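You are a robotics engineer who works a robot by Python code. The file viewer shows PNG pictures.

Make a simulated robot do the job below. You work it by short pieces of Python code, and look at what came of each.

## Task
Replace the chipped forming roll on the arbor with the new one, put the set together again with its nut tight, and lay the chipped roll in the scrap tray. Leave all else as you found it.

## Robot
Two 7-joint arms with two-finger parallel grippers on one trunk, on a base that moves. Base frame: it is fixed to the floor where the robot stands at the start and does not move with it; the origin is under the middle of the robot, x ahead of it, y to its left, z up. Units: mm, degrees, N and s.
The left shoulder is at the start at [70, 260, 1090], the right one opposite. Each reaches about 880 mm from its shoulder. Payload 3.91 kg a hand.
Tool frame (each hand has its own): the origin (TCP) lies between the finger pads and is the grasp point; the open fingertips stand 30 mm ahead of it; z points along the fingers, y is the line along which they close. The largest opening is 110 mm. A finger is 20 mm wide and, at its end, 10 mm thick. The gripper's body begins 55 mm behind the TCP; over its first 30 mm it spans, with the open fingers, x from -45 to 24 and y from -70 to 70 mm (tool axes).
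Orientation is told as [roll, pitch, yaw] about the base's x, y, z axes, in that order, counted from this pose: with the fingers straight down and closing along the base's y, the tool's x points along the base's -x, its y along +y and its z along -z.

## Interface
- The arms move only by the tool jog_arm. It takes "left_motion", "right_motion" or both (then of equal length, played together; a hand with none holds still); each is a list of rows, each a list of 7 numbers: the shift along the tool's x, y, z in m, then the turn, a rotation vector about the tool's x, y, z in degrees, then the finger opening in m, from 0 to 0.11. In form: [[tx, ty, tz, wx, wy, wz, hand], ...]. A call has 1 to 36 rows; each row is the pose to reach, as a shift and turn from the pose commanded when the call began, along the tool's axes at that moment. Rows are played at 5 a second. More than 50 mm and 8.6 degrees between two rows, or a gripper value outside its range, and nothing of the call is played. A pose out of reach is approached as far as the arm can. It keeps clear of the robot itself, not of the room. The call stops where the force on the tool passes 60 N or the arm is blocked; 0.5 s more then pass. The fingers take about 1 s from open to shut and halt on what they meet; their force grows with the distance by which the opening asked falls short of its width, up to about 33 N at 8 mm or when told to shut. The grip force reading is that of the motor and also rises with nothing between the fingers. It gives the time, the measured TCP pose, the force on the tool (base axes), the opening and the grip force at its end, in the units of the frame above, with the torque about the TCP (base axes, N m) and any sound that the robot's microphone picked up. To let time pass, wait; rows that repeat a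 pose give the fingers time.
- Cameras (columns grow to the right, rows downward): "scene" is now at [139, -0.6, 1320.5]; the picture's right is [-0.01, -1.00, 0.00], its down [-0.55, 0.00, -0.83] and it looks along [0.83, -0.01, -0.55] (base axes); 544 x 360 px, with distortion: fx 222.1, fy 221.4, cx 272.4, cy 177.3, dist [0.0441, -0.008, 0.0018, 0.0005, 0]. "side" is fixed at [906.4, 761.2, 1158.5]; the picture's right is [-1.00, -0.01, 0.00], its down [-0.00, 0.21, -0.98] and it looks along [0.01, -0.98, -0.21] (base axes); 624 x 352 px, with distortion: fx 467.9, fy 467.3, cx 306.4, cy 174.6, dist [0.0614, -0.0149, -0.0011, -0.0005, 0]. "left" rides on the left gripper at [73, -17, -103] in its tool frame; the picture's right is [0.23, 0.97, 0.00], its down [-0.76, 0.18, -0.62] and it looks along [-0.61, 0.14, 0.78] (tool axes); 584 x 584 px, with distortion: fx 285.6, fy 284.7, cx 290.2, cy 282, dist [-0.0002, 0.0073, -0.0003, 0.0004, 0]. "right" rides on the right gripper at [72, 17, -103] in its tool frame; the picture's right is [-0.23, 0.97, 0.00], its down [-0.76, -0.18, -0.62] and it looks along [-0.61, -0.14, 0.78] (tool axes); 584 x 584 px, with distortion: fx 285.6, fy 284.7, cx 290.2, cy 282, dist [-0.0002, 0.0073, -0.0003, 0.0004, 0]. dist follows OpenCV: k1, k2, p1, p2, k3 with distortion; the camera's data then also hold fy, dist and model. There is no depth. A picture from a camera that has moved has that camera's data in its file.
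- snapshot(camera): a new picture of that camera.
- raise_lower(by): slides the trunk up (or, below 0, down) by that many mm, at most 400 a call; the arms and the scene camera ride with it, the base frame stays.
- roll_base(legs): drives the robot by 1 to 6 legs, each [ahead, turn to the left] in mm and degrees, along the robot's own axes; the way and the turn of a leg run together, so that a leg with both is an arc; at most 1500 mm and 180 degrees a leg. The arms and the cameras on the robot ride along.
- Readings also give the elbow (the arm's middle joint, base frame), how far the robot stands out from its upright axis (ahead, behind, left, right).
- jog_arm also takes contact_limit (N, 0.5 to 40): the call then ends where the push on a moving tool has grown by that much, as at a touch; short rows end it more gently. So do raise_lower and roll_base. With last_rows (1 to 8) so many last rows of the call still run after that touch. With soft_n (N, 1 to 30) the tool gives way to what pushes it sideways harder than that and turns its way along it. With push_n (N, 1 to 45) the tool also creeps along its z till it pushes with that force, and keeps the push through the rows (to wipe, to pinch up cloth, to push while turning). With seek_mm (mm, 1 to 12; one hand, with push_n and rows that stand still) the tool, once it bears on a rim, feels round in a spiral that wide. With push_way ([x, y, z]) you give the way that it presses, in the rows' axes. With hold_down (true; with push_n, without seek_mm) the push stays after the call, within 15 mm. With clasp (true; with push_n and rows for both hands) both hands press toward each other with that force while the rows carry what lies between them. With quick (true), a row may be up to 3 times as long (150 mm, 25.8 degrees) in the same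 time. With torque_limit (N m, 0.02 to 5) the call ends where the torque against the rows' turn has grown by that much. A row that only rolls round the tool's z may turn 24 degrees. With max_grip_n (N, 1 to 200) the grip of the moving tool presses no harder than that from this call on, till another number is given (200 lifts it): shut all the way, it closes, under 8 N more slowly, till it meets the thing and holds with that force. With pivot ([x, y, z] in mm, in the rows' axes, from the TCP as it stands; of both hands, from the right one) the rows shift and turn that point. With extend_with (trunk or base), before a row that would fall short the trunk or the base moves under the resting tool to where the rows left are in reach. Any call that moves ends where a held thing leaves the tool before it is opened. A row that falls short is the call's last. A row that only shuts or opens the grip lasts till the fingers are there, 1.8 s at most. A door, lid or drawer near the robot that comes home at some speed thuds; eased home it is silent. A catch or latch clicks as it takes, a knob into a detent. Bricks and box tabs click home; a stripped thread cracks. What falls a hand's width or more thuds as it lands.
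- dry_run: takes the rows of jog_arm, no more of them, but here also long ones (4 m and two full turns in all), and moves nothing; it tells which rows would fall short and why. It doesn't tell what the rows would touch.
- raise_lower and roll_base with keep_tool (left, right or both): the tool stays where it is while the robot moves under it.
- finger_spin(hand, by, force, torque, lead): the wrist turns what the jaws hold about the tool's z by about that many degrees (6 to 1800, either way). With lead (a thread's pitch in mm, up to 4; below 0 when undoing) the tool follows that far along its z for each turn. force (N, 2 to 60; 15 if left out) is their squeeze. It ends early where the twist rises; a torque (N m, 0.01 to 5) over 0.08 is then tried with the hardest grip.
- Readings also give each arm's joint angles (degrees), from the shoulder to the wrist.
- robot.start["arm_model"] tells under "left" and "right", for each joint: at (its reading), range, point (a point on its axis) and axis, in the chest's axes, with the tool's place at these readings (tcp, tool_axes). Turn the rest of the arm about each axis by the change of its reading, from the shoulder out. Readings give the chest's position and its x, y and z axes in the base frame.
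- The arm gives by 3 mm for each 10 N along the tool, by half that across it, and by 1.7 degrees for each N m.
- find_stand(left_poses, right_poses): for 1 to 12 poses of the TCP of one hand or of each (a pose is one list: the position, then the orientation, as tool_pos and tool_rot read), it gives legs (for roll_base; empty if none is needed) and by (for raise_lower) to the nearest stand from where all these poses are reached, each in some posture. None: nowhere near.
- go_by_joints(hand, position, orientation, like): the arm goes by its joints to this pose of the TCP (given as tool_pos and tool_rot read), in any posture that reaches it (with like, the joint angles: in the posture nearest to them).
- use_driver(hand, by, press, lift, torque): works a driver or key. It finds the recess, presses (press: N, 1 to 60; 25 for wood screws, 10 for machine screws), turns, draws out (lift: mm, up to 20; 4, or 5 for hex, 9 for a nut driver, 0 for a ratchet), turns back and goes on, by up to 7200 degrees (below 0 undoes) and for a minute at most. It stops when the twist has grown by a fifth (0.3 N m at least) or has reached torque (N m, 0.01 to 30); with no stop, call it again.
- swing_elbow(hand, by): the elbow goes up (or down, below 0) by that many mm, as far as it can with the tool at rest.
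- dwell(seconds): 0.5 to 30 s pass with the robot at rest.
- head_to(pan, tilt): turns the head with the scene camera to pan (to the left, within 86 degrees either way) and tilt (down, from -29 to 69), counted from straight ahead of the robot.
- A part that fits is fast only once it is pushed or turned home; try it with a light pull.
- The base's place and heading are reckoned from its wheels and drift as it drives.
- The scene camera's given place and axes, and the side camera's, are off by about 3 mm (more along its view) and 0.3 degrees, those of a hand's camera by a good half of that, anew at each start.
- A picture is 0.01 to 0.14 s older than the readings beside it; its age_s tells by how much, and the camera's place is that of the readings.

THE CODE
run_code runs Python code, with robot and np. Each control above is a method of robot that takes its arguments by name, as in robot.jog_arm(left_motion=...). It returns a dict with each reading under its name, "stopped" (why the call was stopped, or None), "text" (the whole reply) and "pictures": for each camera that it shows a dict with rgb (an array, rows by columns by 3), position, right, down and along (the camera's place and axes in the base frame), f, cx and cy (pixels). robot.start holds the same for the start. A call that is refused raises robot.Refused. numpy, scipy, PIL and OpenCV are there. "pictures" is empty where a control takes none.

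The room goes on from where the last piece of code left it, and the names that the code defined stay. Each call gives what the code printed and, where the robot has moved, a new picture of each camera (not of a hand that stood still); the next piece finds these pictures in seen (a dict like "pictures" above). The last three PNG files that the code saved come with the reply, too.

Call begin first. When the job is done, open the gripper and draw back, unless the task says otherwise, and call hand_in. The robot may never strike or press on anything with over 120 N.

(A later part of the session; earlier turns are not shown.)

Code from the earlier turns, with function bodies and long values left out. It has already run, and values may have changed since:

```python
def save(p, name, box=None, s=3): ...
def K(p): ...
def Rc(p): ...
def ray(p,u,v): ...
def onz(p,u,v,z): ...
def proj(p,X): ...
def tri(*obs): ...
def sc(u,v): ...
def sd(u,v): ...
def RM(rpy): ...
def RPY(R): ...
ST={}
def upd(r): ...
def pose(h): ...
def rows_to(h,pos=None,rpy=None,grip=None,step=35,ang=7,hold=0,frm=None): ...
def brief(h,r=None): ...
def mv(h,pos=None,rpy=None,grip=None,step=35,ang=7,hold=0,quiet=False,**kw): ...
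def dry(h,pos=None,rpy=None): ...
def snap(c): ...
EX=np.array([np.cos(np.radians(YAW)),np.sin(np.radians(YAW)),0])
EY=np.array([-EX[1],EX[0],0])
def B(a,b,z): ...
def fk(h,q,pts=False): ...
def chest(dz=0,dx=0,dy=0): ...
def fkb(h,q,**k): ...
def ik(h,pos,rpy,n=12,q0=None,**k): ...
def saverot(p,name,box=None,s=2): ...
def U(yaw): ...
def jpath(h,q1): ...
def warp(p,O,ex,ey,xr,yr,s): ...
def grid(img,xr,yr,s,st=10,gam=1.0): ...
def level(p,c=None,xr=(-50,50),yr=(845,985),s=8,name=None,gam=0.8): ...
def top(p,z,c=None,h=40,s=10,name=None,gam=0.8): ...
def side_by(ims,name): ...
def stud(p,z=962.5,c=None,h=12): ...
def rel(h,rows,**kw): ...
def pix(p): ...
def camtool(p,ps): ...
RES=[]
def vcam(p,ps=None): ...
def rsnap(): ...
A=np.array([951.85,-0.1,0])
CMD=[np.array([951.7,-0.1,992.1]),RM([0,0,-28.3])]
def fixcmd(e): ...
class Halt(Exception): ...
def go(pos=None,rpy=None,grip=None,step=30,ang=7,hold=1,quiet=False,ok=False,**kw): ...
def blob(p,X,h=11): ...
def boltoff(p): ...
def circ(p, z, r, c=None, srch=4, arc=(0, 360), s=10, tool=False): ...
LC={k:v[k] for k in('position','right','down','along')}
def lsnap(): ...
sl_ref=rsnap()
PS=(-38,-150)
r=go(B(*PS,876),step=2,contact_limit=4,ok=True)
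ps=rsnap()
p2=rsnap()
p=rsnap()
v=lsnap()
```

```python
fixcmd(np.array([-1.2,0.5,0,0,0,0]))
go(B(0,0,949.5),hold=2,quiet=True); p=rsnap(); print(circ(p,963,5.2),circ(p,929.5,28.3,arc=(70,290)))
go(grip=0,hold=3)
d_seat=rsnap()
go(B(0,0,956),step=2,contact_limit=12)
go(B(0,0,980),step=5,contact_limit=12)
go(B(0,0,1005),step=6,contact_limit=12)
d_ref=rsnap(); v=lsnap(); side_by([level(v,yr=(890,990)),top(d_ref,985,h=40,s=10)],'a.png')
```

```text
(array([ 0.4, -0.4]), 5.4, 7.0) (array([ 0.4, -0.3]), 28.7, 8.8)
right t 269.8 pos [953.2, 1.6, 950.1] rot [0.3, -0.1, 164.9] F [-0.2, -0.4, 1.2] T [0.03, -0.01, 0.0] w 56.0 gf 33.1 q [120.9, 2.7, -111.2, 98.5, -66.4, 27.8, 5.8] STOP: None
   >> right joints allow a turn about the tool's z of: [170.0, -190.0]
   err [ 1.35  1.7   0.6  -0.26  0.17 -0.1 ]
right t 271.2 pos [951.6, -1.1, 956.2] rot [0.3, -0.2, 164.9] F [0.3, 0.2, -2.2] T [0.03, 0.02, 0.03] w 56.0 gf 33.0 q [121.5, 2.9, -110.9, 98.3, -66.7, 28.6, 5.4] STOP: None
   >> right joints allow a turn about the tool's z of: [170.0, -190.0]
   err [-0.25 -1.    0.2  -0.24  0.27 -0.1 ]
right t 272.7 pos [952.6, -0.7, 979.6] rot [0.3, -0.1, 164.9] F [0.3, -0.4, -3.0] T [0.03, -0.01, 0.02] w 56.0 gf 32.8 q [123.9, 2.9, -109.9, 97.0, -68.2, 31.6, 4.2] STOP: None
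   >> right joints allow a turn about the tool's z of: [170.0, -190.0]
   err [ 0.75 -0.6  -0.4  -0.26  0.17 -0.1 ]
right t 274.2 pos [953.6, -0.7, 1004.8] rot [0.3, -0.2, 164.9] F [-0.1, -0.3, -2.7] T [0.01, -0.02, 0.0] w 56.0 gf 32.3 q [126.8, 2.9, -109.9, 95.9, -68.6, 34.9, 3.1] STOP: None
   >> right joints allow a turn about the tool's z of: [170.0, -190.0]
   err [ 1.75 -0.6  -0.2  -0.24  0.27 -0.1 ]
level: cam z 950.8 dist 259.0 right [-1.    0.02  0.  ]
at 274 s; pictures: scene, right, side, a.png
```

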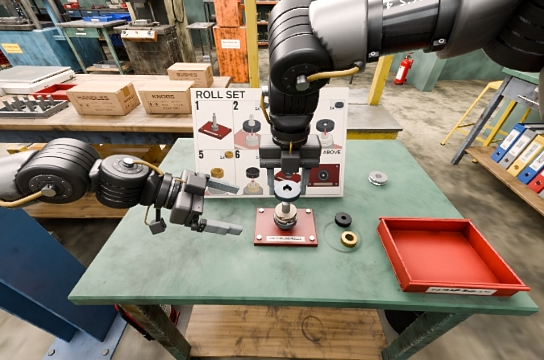

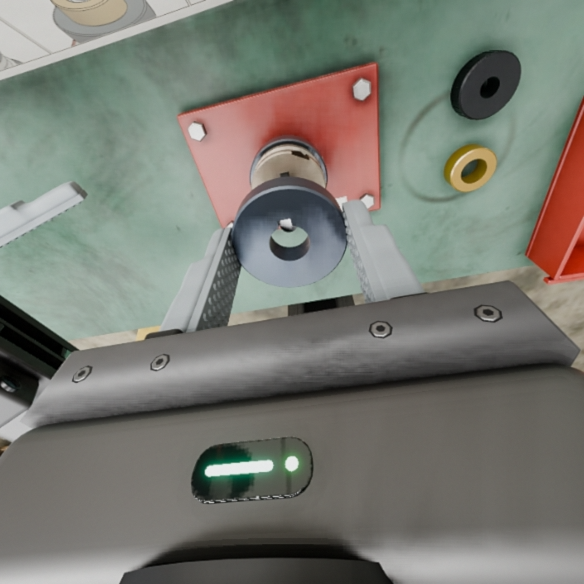

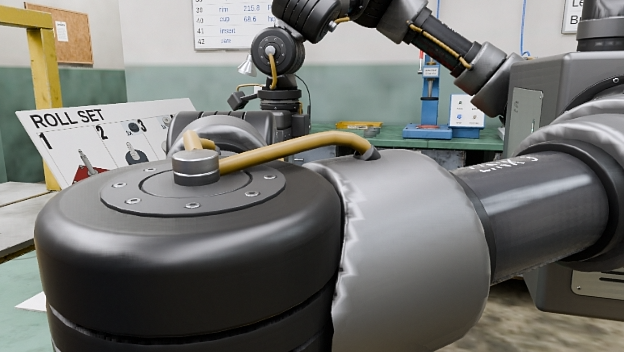

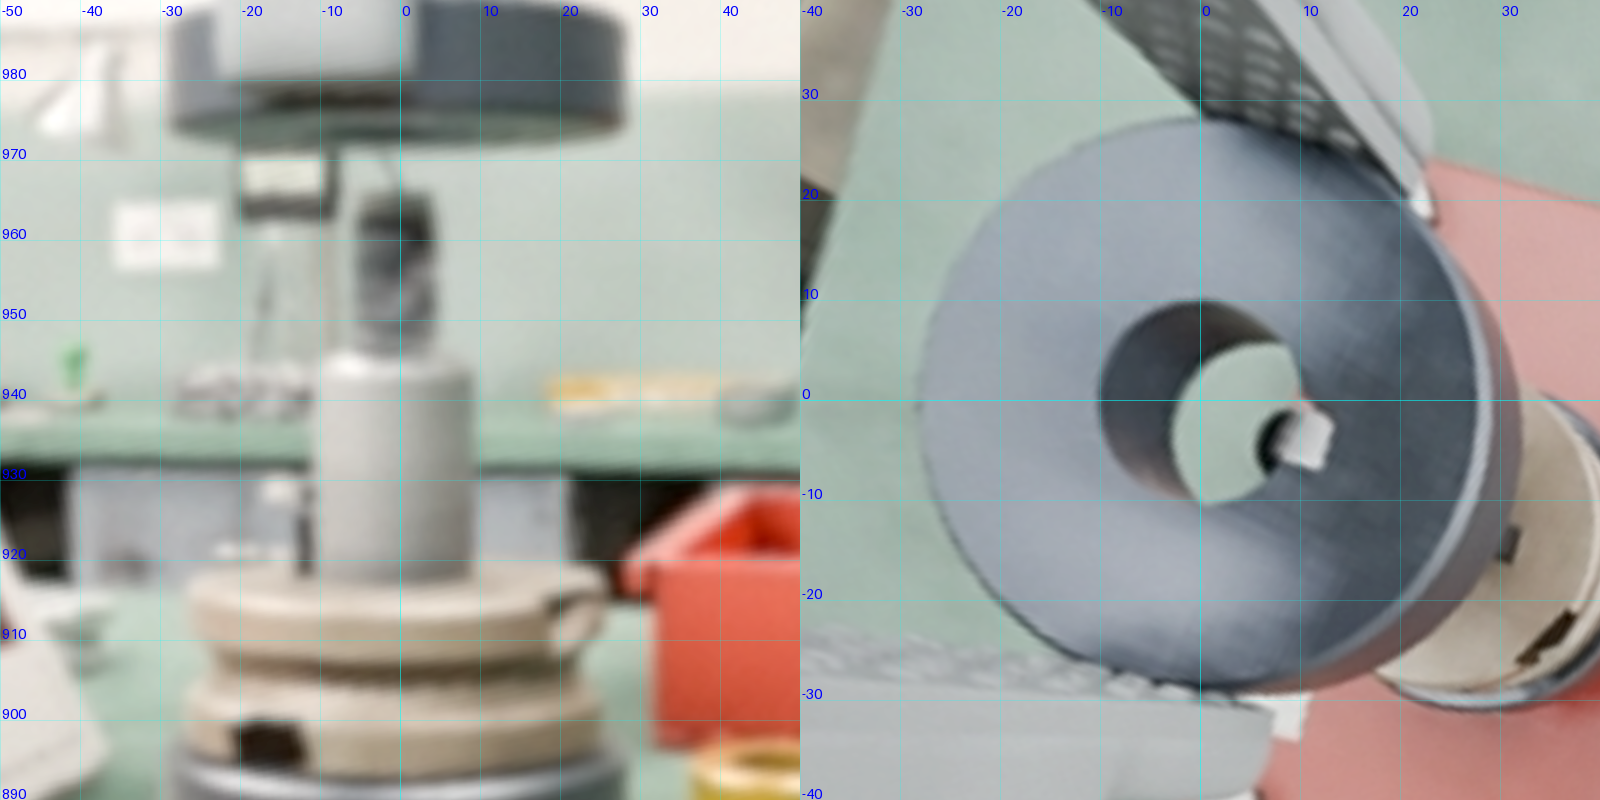

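```python
PD=(-102,-140)
go(B(0,0,1015),quiet=True)
dry('right',B(*PD,1015),[0,0,165])
go(B(*PD,1015),[0,0,165],quiet=True)
dry('right',B(*PD,880),[0,0,165])
go(B(*PD,895),hold=2)
r=go(B(*PD,876),step=2,contact_limit=5,ok=True)
ZD=CMD[0][2]
assert r['stopped'] and 'force' in r['stopped']
go(grip=76,hold=3,quiet=True)
go(B(*PD,925),quiet=True); pd=rsnap()
go(B(*PD,1015),quiet=True)
go(B(0,0,1015),quiet=True)
go(B(0,0,985),hold=2,quiet=True); p=rsnap(); boltoff(p); print(circ(p,963,5.2),circ(p,914.5,25.5,arc=(70,290)))
side_by([top(pd,862,c=B(*PD,0),h=35),top(p,914.5,h=35)],'a.png'); print(np.array(RES))
```

```text
right [ 817.09 -108.93 1015.  ] [0, 0, 165] -> every row is in reach
right [ 817.09 -108.93  880.  ] [0, 0, 165] -> every row is in reach
right t 278.5 pos [817.9, -110.3, 897.2] rot [0.3, -0.1, 164.9] F [-0.2, -0.3, -2.8] T [0.01, -0.01, 0.02] w 56.0 gf 32.4 q [117.7, 24.5, -110.7, 135.4, -66.5, 11.9, 18.8] STOP: None
   >> right joints allow a turn about the tool's z of: [150.0, -190.0]
   err [ 0.81 -1.37  2.2  -0.26  0.17 -0.1 ]
right t 281.0 pos [817.3, -109.0, 882.3] rot [0.3, -0.1, 164.9] F [-0.4, 0.2, -2.0] T [0.02, -0.02, 0.0] w 56.0 gf 33.2 q [116.1, 23.8, -112.1, 135.2, -65.8, 9.4, 18.8] STOP: stopped in row 10 (right hand): the force on the tool changed by as much as was asked; the commanded pose now lies on the row's line, as far along as the tool got
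   >> right joints allow a turn about the tool's z of: [150.0, -190.0]
   >> stopped in row 10 (right hand): the force on the tool changed by as much as was asked; the commanded pose now lies on the row's line, as far along as the tool got
   err [ 0.21 -0.07  6.3  -0.26  0.17 -0.1 ]
bolts [[-0.9, 1.8], [-1.2, 1.5], [-1.2, 2.0], [-0.4, -3.6]]
(array([-0.2,  0.5]), 5.4, 7.1) (array([-0.4,  1.1]), 25.3, 7.2)
[[ 0.31 -0.07 -0.1  -0.24  0.27 -0.1 ]
 [-0.19 -0.67  0.2  -0.24  0.27 -0.1 ]
 [-0.09  0.93 -0.2  -0.26  0.17 -0.1 ]
 [-0.35 -1.   -1.   -0.24  0.27 -0.1 ]
 [ 0.75 -0.7   0.5  -0.26  0.17 -0.1 ]]
at 287 s; pictures: scene, right, side, a.png
```

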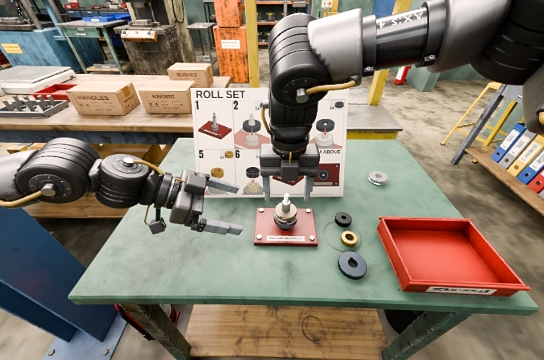

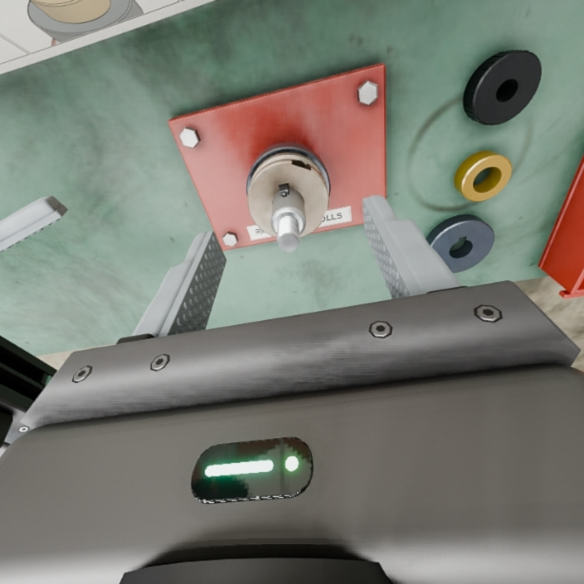

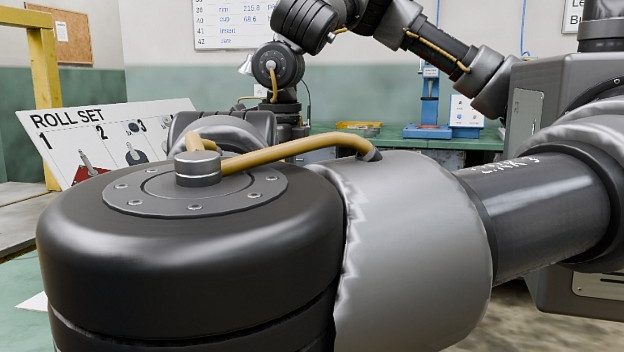

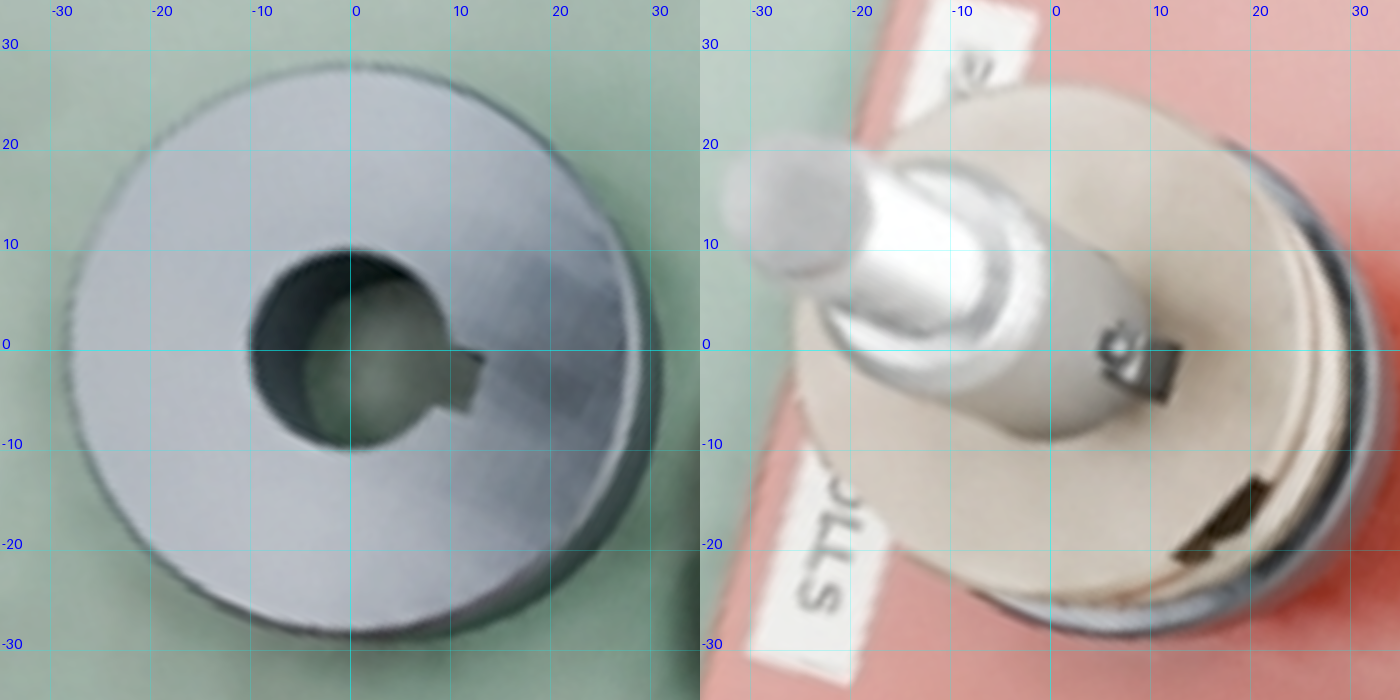

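```python
fixcmd(np.array([0.2,-0.6,0,-0.2,0.2,-0.1]))
go(B(0,0,985),[0,0,165],quiet=True)
go(B(0,0,929.5),step=10,contact_limit=8)
p=rsnap(); print(circ(p,963,5.2),circ(p,914.5,25.5,arc=(70,290)))
v=lsnap(); side_by([level(v,yr=(870,970)),top(p,914.5,h=40,s=10)],'a.png');print(np.array(RES))
```

```text
right t 290.2 pos [953.1, 0.5, 928.5] rot [-0.2, -0.1, 165.0] F [0.7, 0.6, 0.0] T [-0.01, 0.02, 0.01] w 75.8 gf 0.0 q [117.9, 3.1, -110.8, 99.2, -66.4, 24.6, 6.2] STOP: None
   >> right joints allow a turn about the tool's z of: [170.0, -190.0]
   err [ 1.25  0.6  -1.    0.22  0.04 -0.  ]
(array([ 4. , -3.4]), 5.0, 5.5) (array([-0.5,  0. ]), 25.7, 6.9)
level: cam z 950.8 dist 259.0 right [-1.    0.02  0.  ]
[[ 1.15 -0.1  -1.3   0.22  0.04 -0.  ]
 [ 1.25  0.6  -1.    0.22  0.04 -0.  ]]
at 290 s; pictures: scene, right, side, a.png
```

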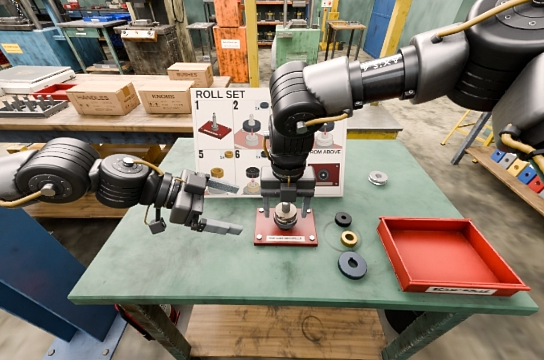

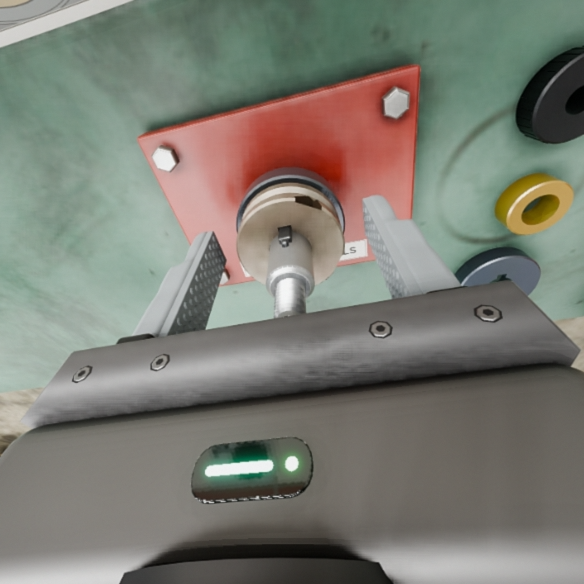

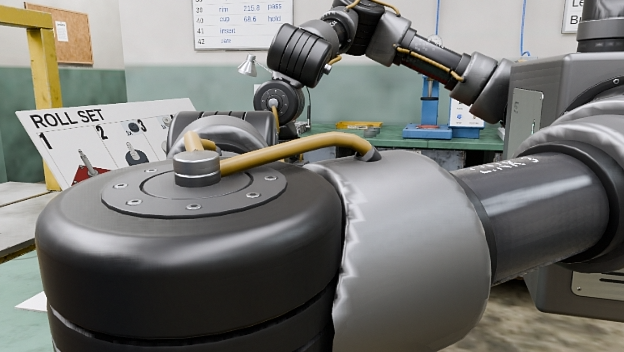

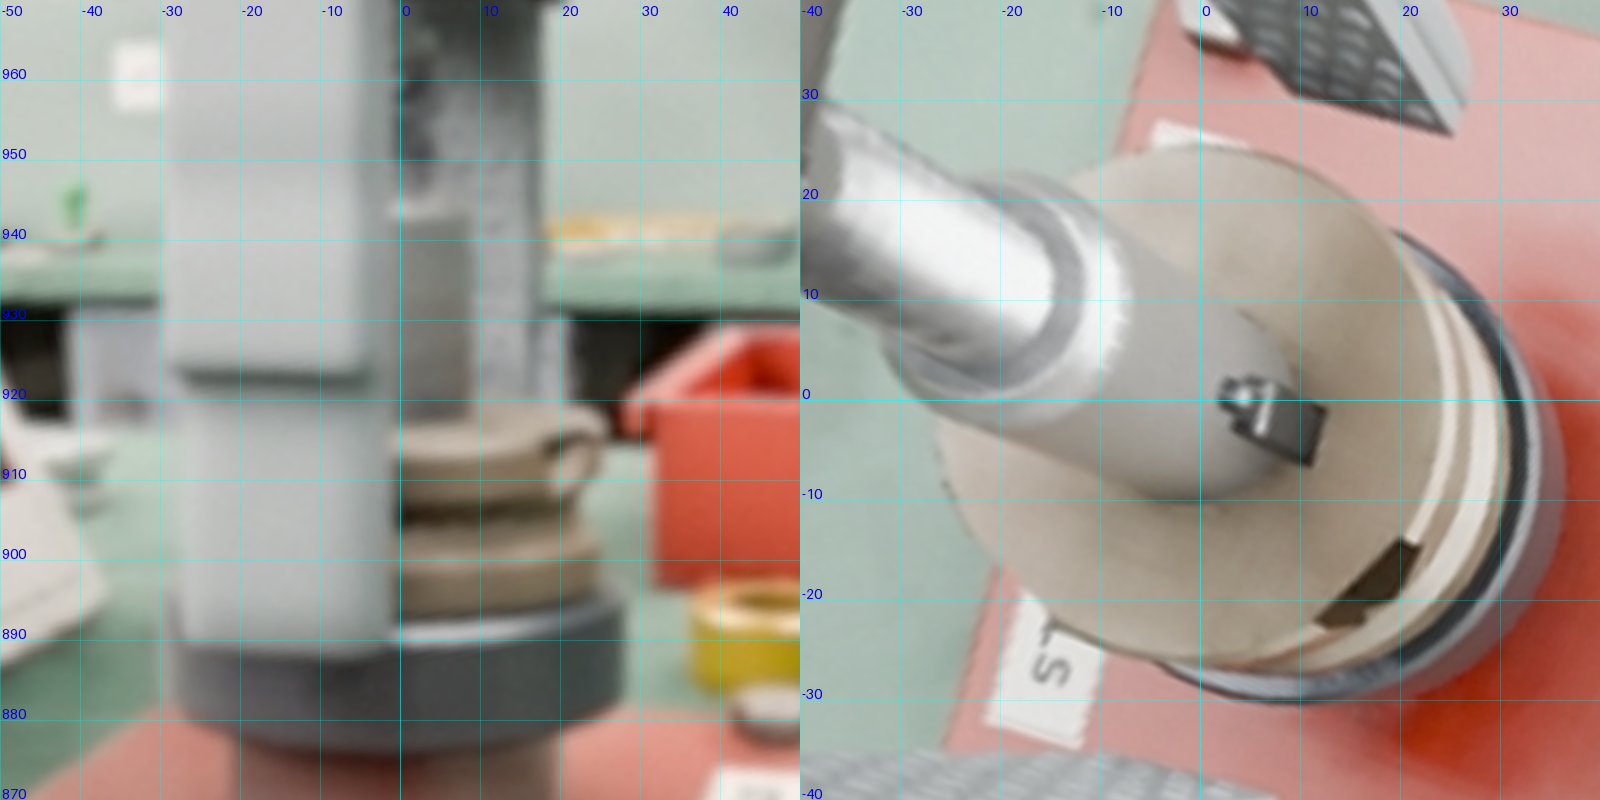

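```python
fixcmd(np.array([0.6,0,-0.7,0,0,0]))
go(B(0,0,930.5),hold=1,quiet=True)
go(grip=0,hold=3)
r_seat=rsnap()
go(B(0,0,938),step=2,contact_limit=12)
go(B(0,0,975),step=5,contact_limit=12)
go(B(0,0,1008),step=6,contact_limit=12)
r_ref=rsnap(); v=lsnap(); side_by([level(v,yr=(890,1000)),top(r_ref,992,h=40,s=10)],'a.png')
```

```text
right t 292.1 pos [950.7, 0.5, 931.3] rot [-0.1, -0.1, 165.0] F [-0.1, -1.2, -0.4] T [0.03, 0.04, 0.0] w 50.0 gf 32.8 q [118.0, 3.2, -110.7, 99.2, -66.6, 24.8, 6.2] STOP: None
   >> right joints allow a turn about the tool's z of: [170.0, -190.0]
   err [-1.15  0.6   0.8   0.12  0.07 -0.  ]
right t 293.3 pos [952.5, 0.6, 938.2] rot [-0.1, -0.2, 165.0] F [-1.1, 0.2, -2.9] T [0.0, -0.01, 0.06] w 50.0 gf 33.0 q [118.7, 3.2, -110.3, 98.9, -67.0, 25.6, 5.9] STOP: None
   >> right joints allow a turn about the tool's z of: [170.0, -190.0]
   err [ 0.65  0.7   0.2   0.15  0.17 -0.  ]
right t 295.3 pos [950.8, 0.8, 974.4] rot [-0.1, -0.1, 165.0] F [0.1, -0.8, -1.7] T [-0.07, -0.02, 0.02] w 50.0 gf 32.5 q [123.1, 3.3, -109.6, 98.0, -67.8, 30.4, 5.0] STOP: None
   >> right joints allow a turn about the tool's z of: [170.0, -190.0]
   err [-1.05  0.9  -0.6   0.12  0.07 -0.  ]
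right t 297.0 pos [951.8, -0.7, 1008.3] rot [-0.1, -0.1, 165.0] F [-0.1, -0.4, -2.4] T [0.0, -0.05, 0.01] w 50.0 gf 32.9 q [126.3, 3.4, -108.5, 96.0, -69.8, 34.5, 2.9] STOP: None
   >> right joints allow a turn about the tool's z of: [170.0, -190.0]
   err [-0.05 -0.6   0.3   0.12  0.07 -0.  ]
level: cam z 950.8 dist 259.0 right [-1.    0.02  0.  ]
at 297 s; pictures: scene, right, side, a.png
```

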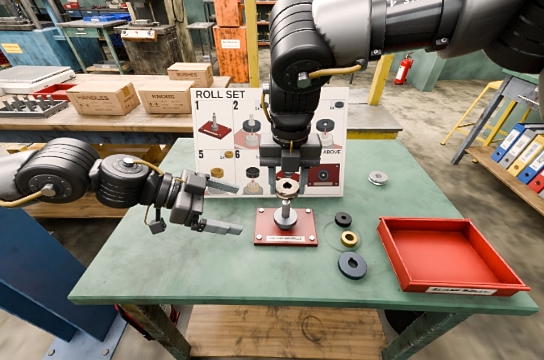

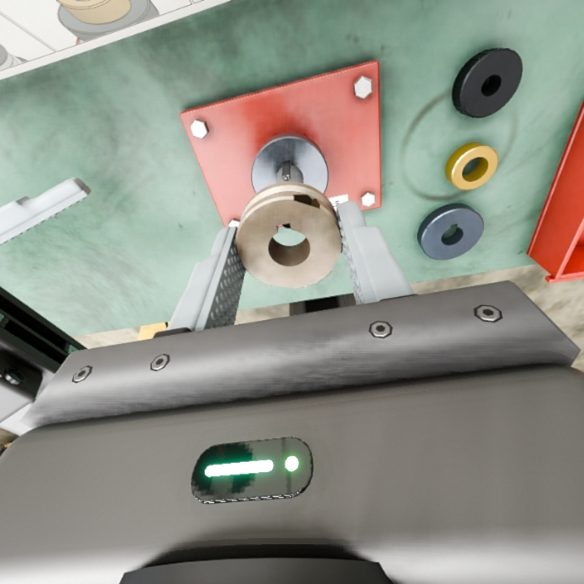

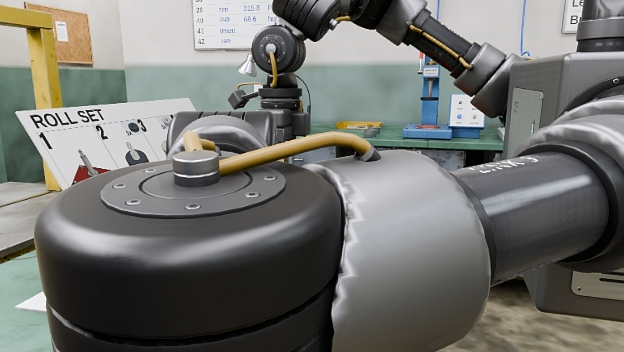

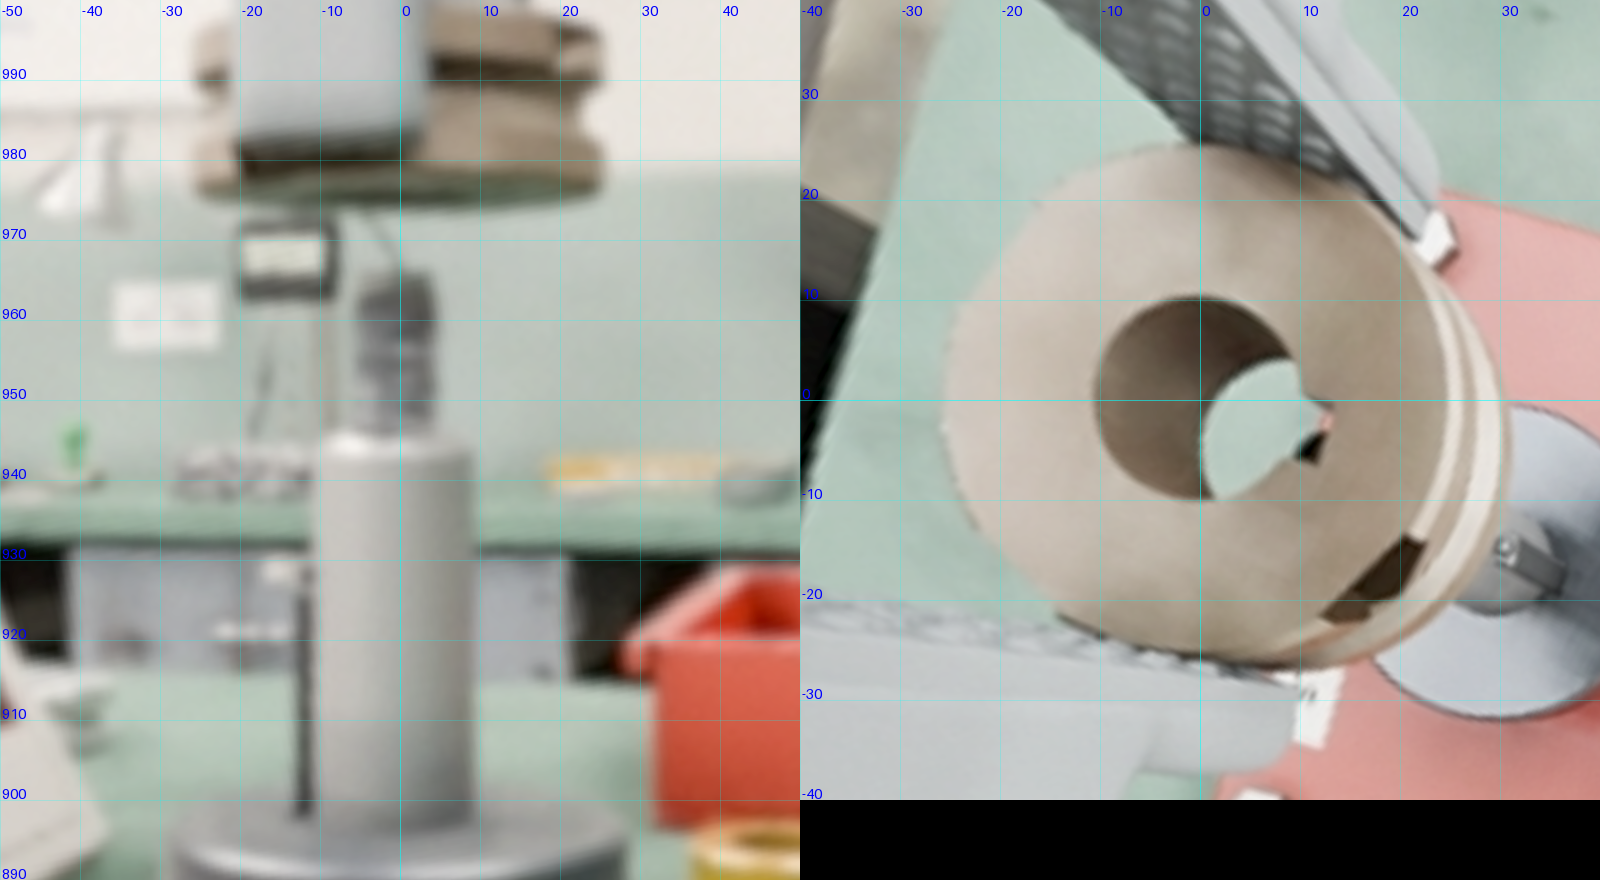

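```python
old_side=v
S=snap('scene')
cs=[onz(S,u,v_,890) for u,v_ in((379,216),(472,217),(531,287),(404,283))]
tb=lambda X:np.array([(X-A)@EX,(X-A)@EY,X[2]])
print([tb(c) for c in cs]); tc=tb(np.mean(cs,0)); print(tc)
print('new',tb(onz(S,378,175,867)))
PT=(tc[0]+5,tc[1])
go(B(0,0,1018),quiet=True)
dry('right',B(*PT,1018),[0,0,165])
go(B(*PT,1018),[0,0,165],quiet=True)
dry('right',B(*PT,880),[0,0,165])
go(B(*PT,950),hold=2)
p=rsnap(); top(p,888,c=B(*PT,0),h=130,s=3.5,name='a.png')
```

```text
[array([   8.13, -230.5 ,  890.  ]), array([   8.18, -447.45,  890.  ]), array([-153.78, -439.86,  890.  ]), array([-152.16, -216.55,  890.  ])]
[ -72.41 -333.59  890.  ]
new [ 193.77 -302.31  867.  ]
right [ 800.4  -304.88 1018.  ] [0, 0, 165] -> every row is in reach
right [ 800.4  -304.88  880.  ] [0, 0, 165] -> every row is in reach
right t 302.1 pos [799.7, -305.2, 949.8] rot [-0.2, -0.1, 165.0] F [0.4, 0.4, -3.1] T [-0.03, 0.02, 0.02] w 50.0 gf 32.9 q [137.8, 50.4, -131.8, 126.4, -71.2, 21.7, -21.1] STOP: None
   >> right joints allow a turn about the tool's z of: [190.0, -150.0]
   err [-0.7  -0.32 -0.2   0.22  0.04 -0.  ]
at 302 s; pictures: scene, right, side, a.png
```

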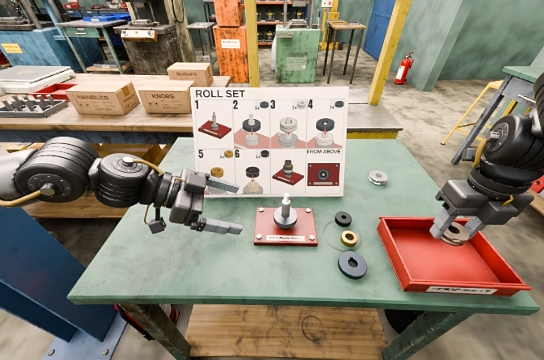

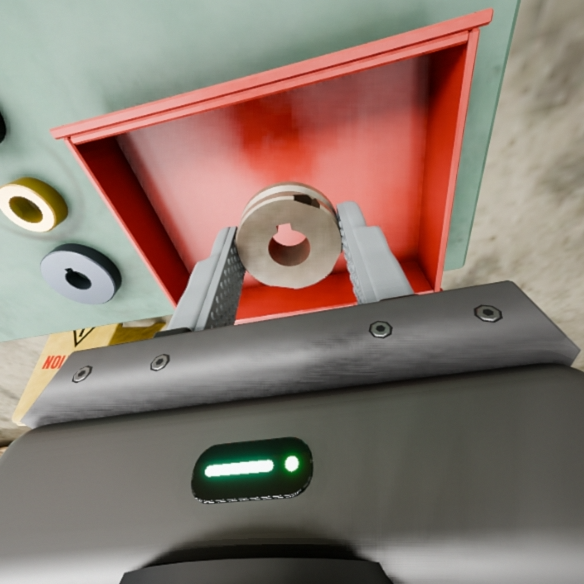

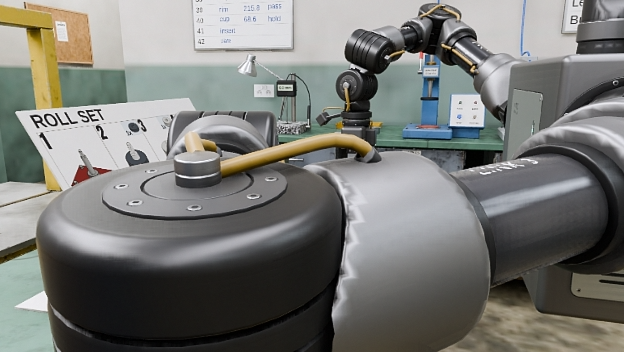

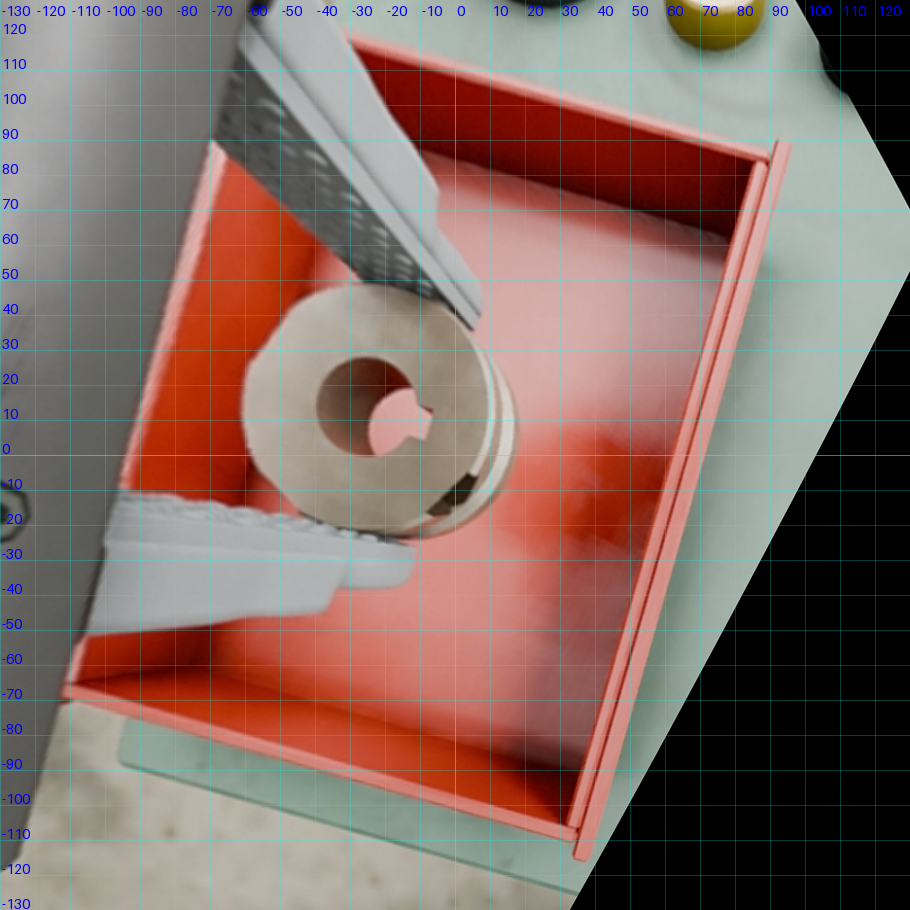

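```python
PT=(PT[0]-10,PT[1]+8)
go(B(*PT,902),hold=2,quiet=True)
r=go(B(*PT,878),step=2,contact_limit=5,ok=True)
assert r['stopped'] and 'force' in r['stopped']
go(grip=76,hold=3,quiet=True)
go(B(*PT,975),hold=1,quiet=True); save(snap('right'),'b.png',(60,0,540,330),2)
PW=(185,-302)
dry('right',B(*PW,960),[0,0,165])
print([np.round(q) for q in ik('right',B(*PW,960),[0,0,165],n=1,q0=ST['right_joint angles'])])
```

```text
right t 305.5 pos [793.0, -294.9, 887.7] rot [-0.1, -0.2, 165.0] F [-0.2, 0.3, -1.7] T [0.04, -0.01, 0.0] w 50.0 gf 32.9 q [127.1, 51.8, -129.6, 129.7, -69.1, 11.5, -17.7] STOP: stopped in row 10 (right hand): the force on the tool changed by as much as was asked; the commanded pose now lies on the row's line, as far along as the tool got
   >> right joints allow a turn about the tool's z of: [190.0, -150.0]
   >> stopped in row 10 (right hand): the force on the tool changed by as much as was asked; the commanded pose now lies on the row's line, as far along as the tool got
   err [ 0.19 -0.34  9.7   0.15  0.17 -0.  ]
right [1052.38 -339.69  960.  ] [0, 0, 165] -> every row is in reach
[array([ 116.,   14., -143.,   51.,  -69.,   48.,  -56.])]
at 308 s; pictures: scene, right, side, b.png
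```

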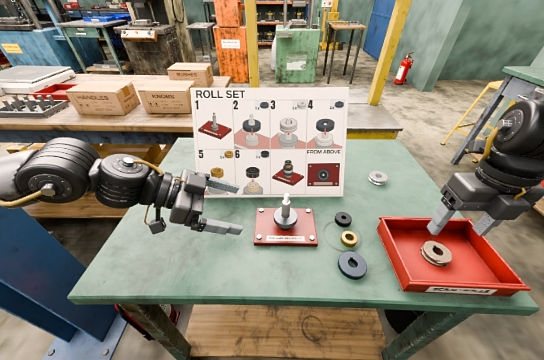

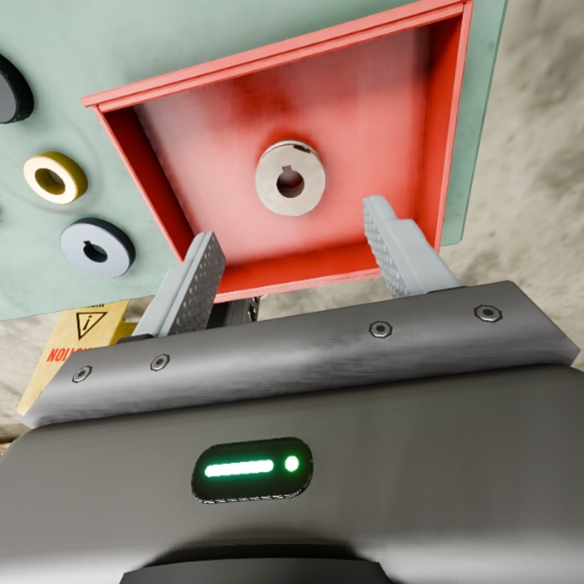

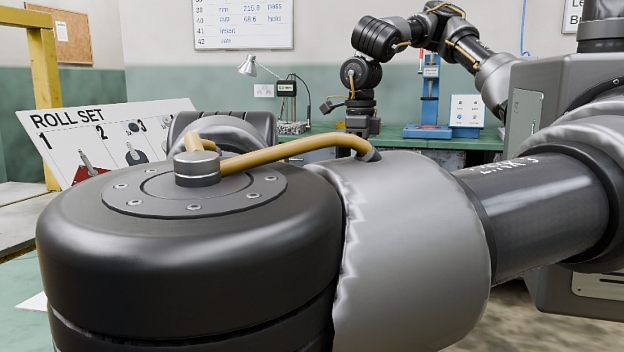

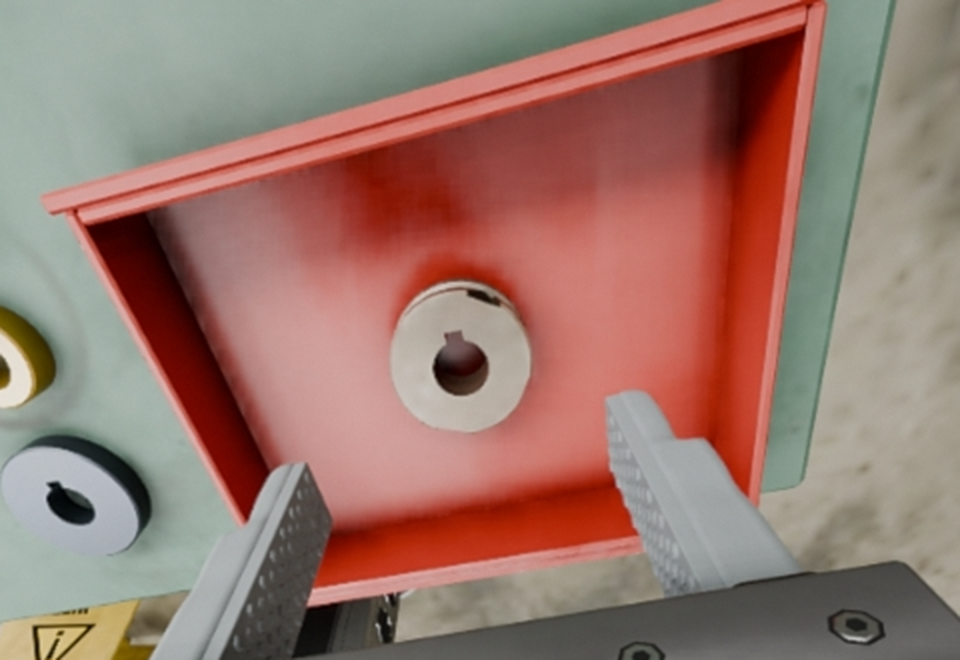

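```python
go(B(PW[0],PW[1]-5,960),hold=1)
go(B(PW[0],PW[1]-5,935),hold=2)
pw=rsnap(); top(pw,867,c=B(*PW,0),h=45,s=10,name='a.png'); print(np.array(RES))
```

```text
right t 310.7 pos [1053.5, -342.4, 959.8] rot [-0.2, 0.0, 165.1] F [0.3, -0.5, 0.4] T [0.02, -0.04, -0.01] w 76.4 gf 0.0 q [115.6, 14.9, -141.0, 49.9, -71.7, 46.7, -58.7] STOP: None
   >> right joints allow a turn about the tool's z of: [240.0, -120.0]
   err [ 2.41  2.12 -0.2   0.19 -0.05  0.1 ]
right t 311.6 pos [1051.4, -342.6, 935.0] rot [-0.2, 0.1, 165.0] F [0.5, 1.6, -0.3] T [-0.01, -0.02, -0.03] w 76.4 gf 0.0 q [113.7, 16.7, -138.5, 52.3, -70.2, 42.7, -56.6] STOP: None
   >> right joints allow a turn about the tool's z of: [240.0, -120.0]
   err [ 0.31  1.92  0.    0.17 -0.15  0.  ]
[[ 0.29 -0.34 -0.2   0.15  0.17 -0.  ]
 [ 0.89  0.16 -0.1   0.19 -0.05  0.1 ]
 [ 2.41  2.12 -0.2   0.19 -0.05  0.1 ]
 [ 0.31  1.92  0.    0.17 -0.15  0.  ]]
at 312 s; pictures: scene, right, side, a.png
```

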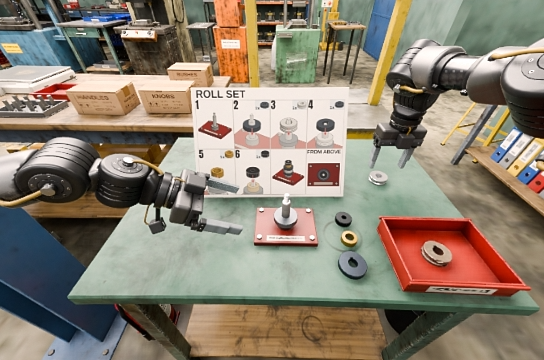

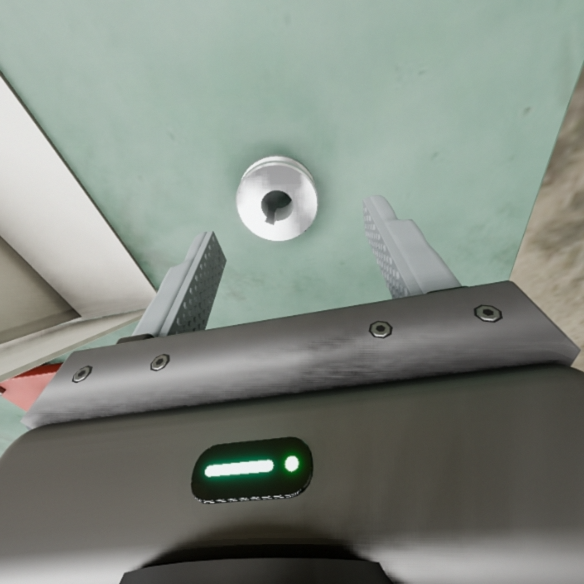

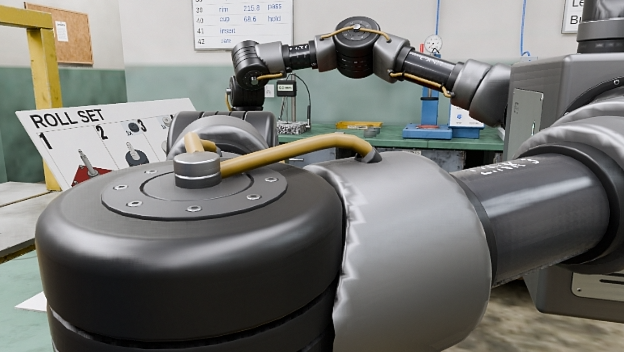

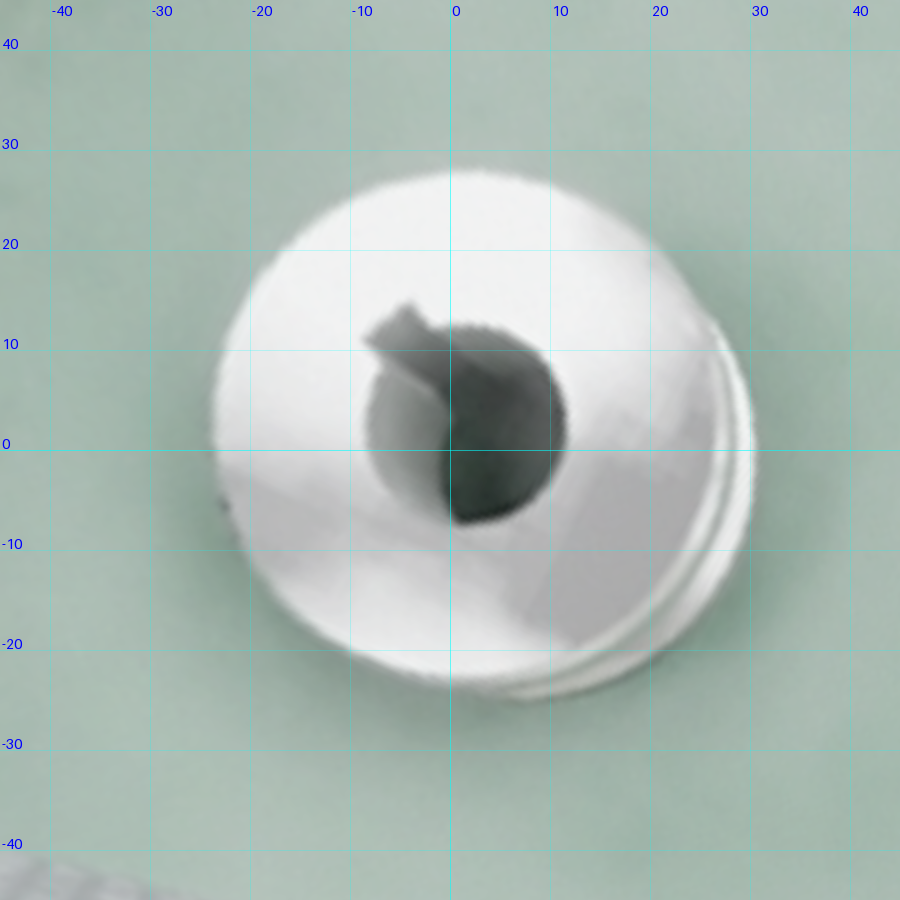

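```python
CW=B(*PW,0)+[1.6,2.6,0]
go(CW+[0,0,935],hold=1,quiet=True)
go(CW+[0,0,884],step=8,contact_limit=8)
p=rsnap(); o=circ(p,867,10.2,c=CW); print(o)
side_by([top(p,867,c=CW,h=40)],'a.png')
```

```text
right t 314.8 pos [1054.0, -336.8, 884.3] rot [-0.2, 0.0, 164.9] F [0.3, 0.0, 0.0] T [-0.03, 0.01, 0.02] w 76.4 gf 0.1 q [108.8, 17.8, -135.4, 54.1, -66.9, 37.2, -53.2] STOP: None
   >> right joints allow a turn about the tool's z of: [240.0, -120.0]
   err [ 0.02  0.29  0.3   0.19 -0.05 -0.1 ]
(array([-0.9,  1.4]), 10.2, 12.9)
at 315 s; pictures: scene, right, side, a.png
```

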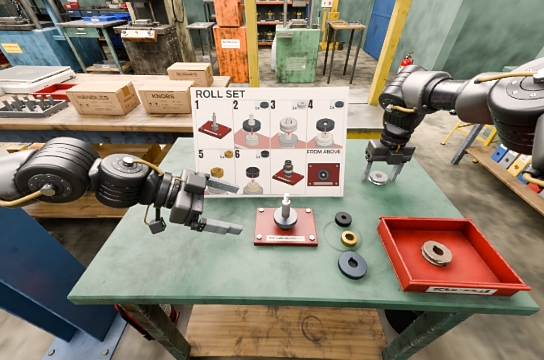

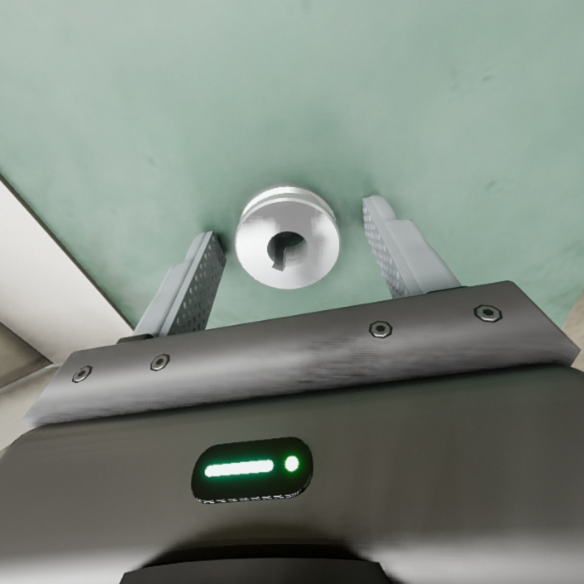

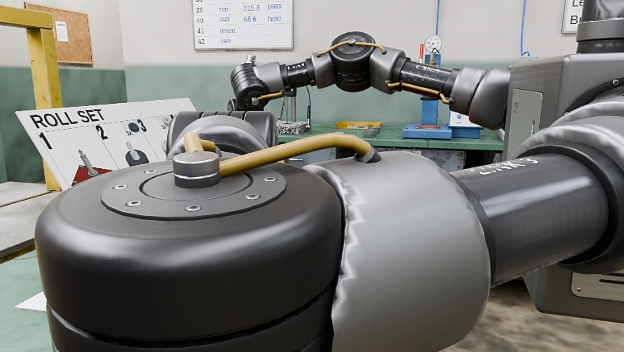

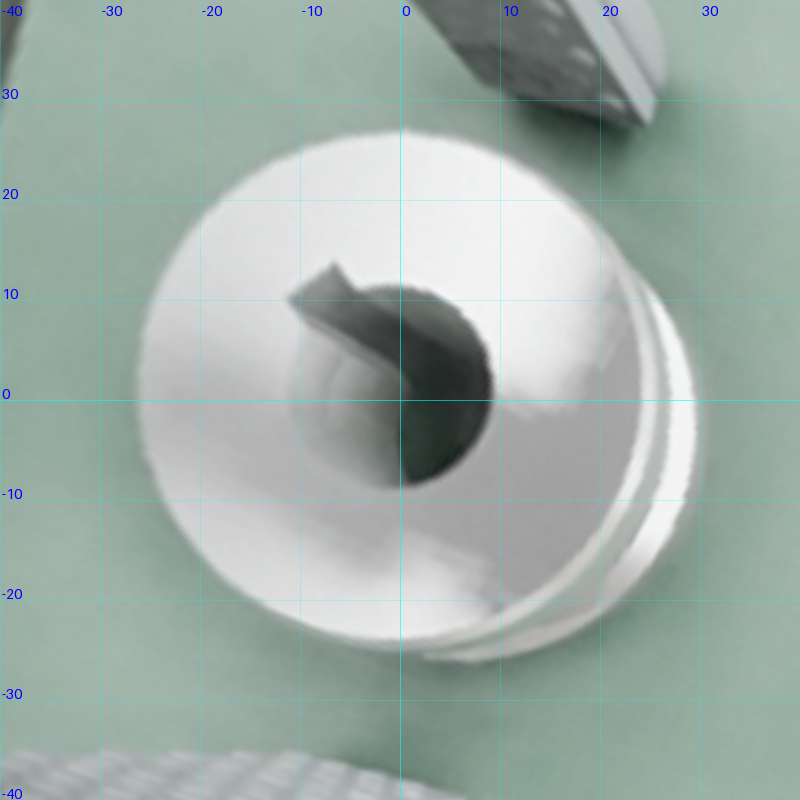

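```python
go(CW+[-0.5,1.1,884],quiet=True)
go(grip=0,hold=3)
go(CW+[0,0,915],step=10,quiet=True)
PX=(88,-305)
go(B(*PX,935),quiet=True)
dry('right',B(*PX,935),[0,0,22])
go(B(*PX,935),[0,0,22],ang=7)
go(B(*PX,895),hold=2,quiet=True)
r=go(B(*PX,876),step=2,contact_limit=5,ok=True)
assert r['stopped'] and 'force' in r['stopped']
ZW=CMD[0][2]
go(grip=76,hold=3,quiet=True)
go(B(*PX,935),quiet=True)
go(B(*PX,935),[0,0,165],hold=2)
p=rsnap(); CW=B(*PX,0); o=circ(p,867,10.2,c=CW); print(o)
side_by([top(p,867,c=CW,h=40)],'a.png')
```

```text
right t 316.7 pos [1054.3, -335.4, 883.9] rot [-0.2, 0.0, 165.0] F [0.6, -0.5, -0.5] T [0.02, 0.02, 0.0] w 51.1 gf 32.7 q [108.8, 17.9, -135.2, 54.5, -66.9, 37.0, -52.9] STOP: None
   >> right joints allow a turn about the tool's z of: [230.0, -130.0]
   err [ 0.82  0.59 -0.1   0.19 -0.05  0.  ]
right [ 957.91 -317.48  935.  ] [0, 0, 22] -> every row is in reach
right t 324.1 pos [959.4, -315.8, 936.2] rot [0.0, 0.0, 22.1] F [-1.3, 0.5, -2.2] T [0.02, -0.02, 0.0] w 51.1 gf 33.2 q [119.8, 34.0, -123.9, 88.2, -74.6, 24.7, 103.2] STOP: None
   >> right joints allow a turn about the tool's z of: [70.0, -280.0]
   err [1.49 1.68 1.2  0.   0.   0.1 ]
right t 327.6 pos [959.9, -317.0, 883.7] rot [-0.1, 0.0, 22.2] F [0.4, 0.4, -1.9] T [0.03, 0.02, 0.0] w 51.1 gf 32.8 q [114.3, 34.8, -124.4, 89.3, -70.3, 19.9, 104.9] STOP: stopped in row 9 (right hand): the force on the tool changed by as much as was asked; the commanded pose now lies on the row's line, as far along as the tool got
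   >> right joints allow a turn about the tool's z of: [70.0, -280.0]
   >> stopped in row 9 (right hand): the force on the tool changed by as much as was asked; the commanded pose now lies on the row's line, as far along as the tool got
   err [ 1.99  0.48  7.7  -0.09 -0.04  0.2 ]
right t 334.6 pos [958.6, -316.1, 935.8] rot [-0.2, 0.0, 164.9] F [0.0, -0.1, 0.1] T [-0.02, -0.01, 0.03] w 76.2 gf 0.0 q [123.3, 31.9, -132.2, 89.6, -67.0, 28.1, -37.0] STOP: None
   >> right joints allow a turn about the tool's z of: [210.0, -140.0]
   err [ 0.69  1.38  0.8   0.19 -0.05 -0.1 ]
(array([ 0.9, -0.1]), 10.0, 14.8)
at 335 s; pictures: scene, right, side, a.png
```

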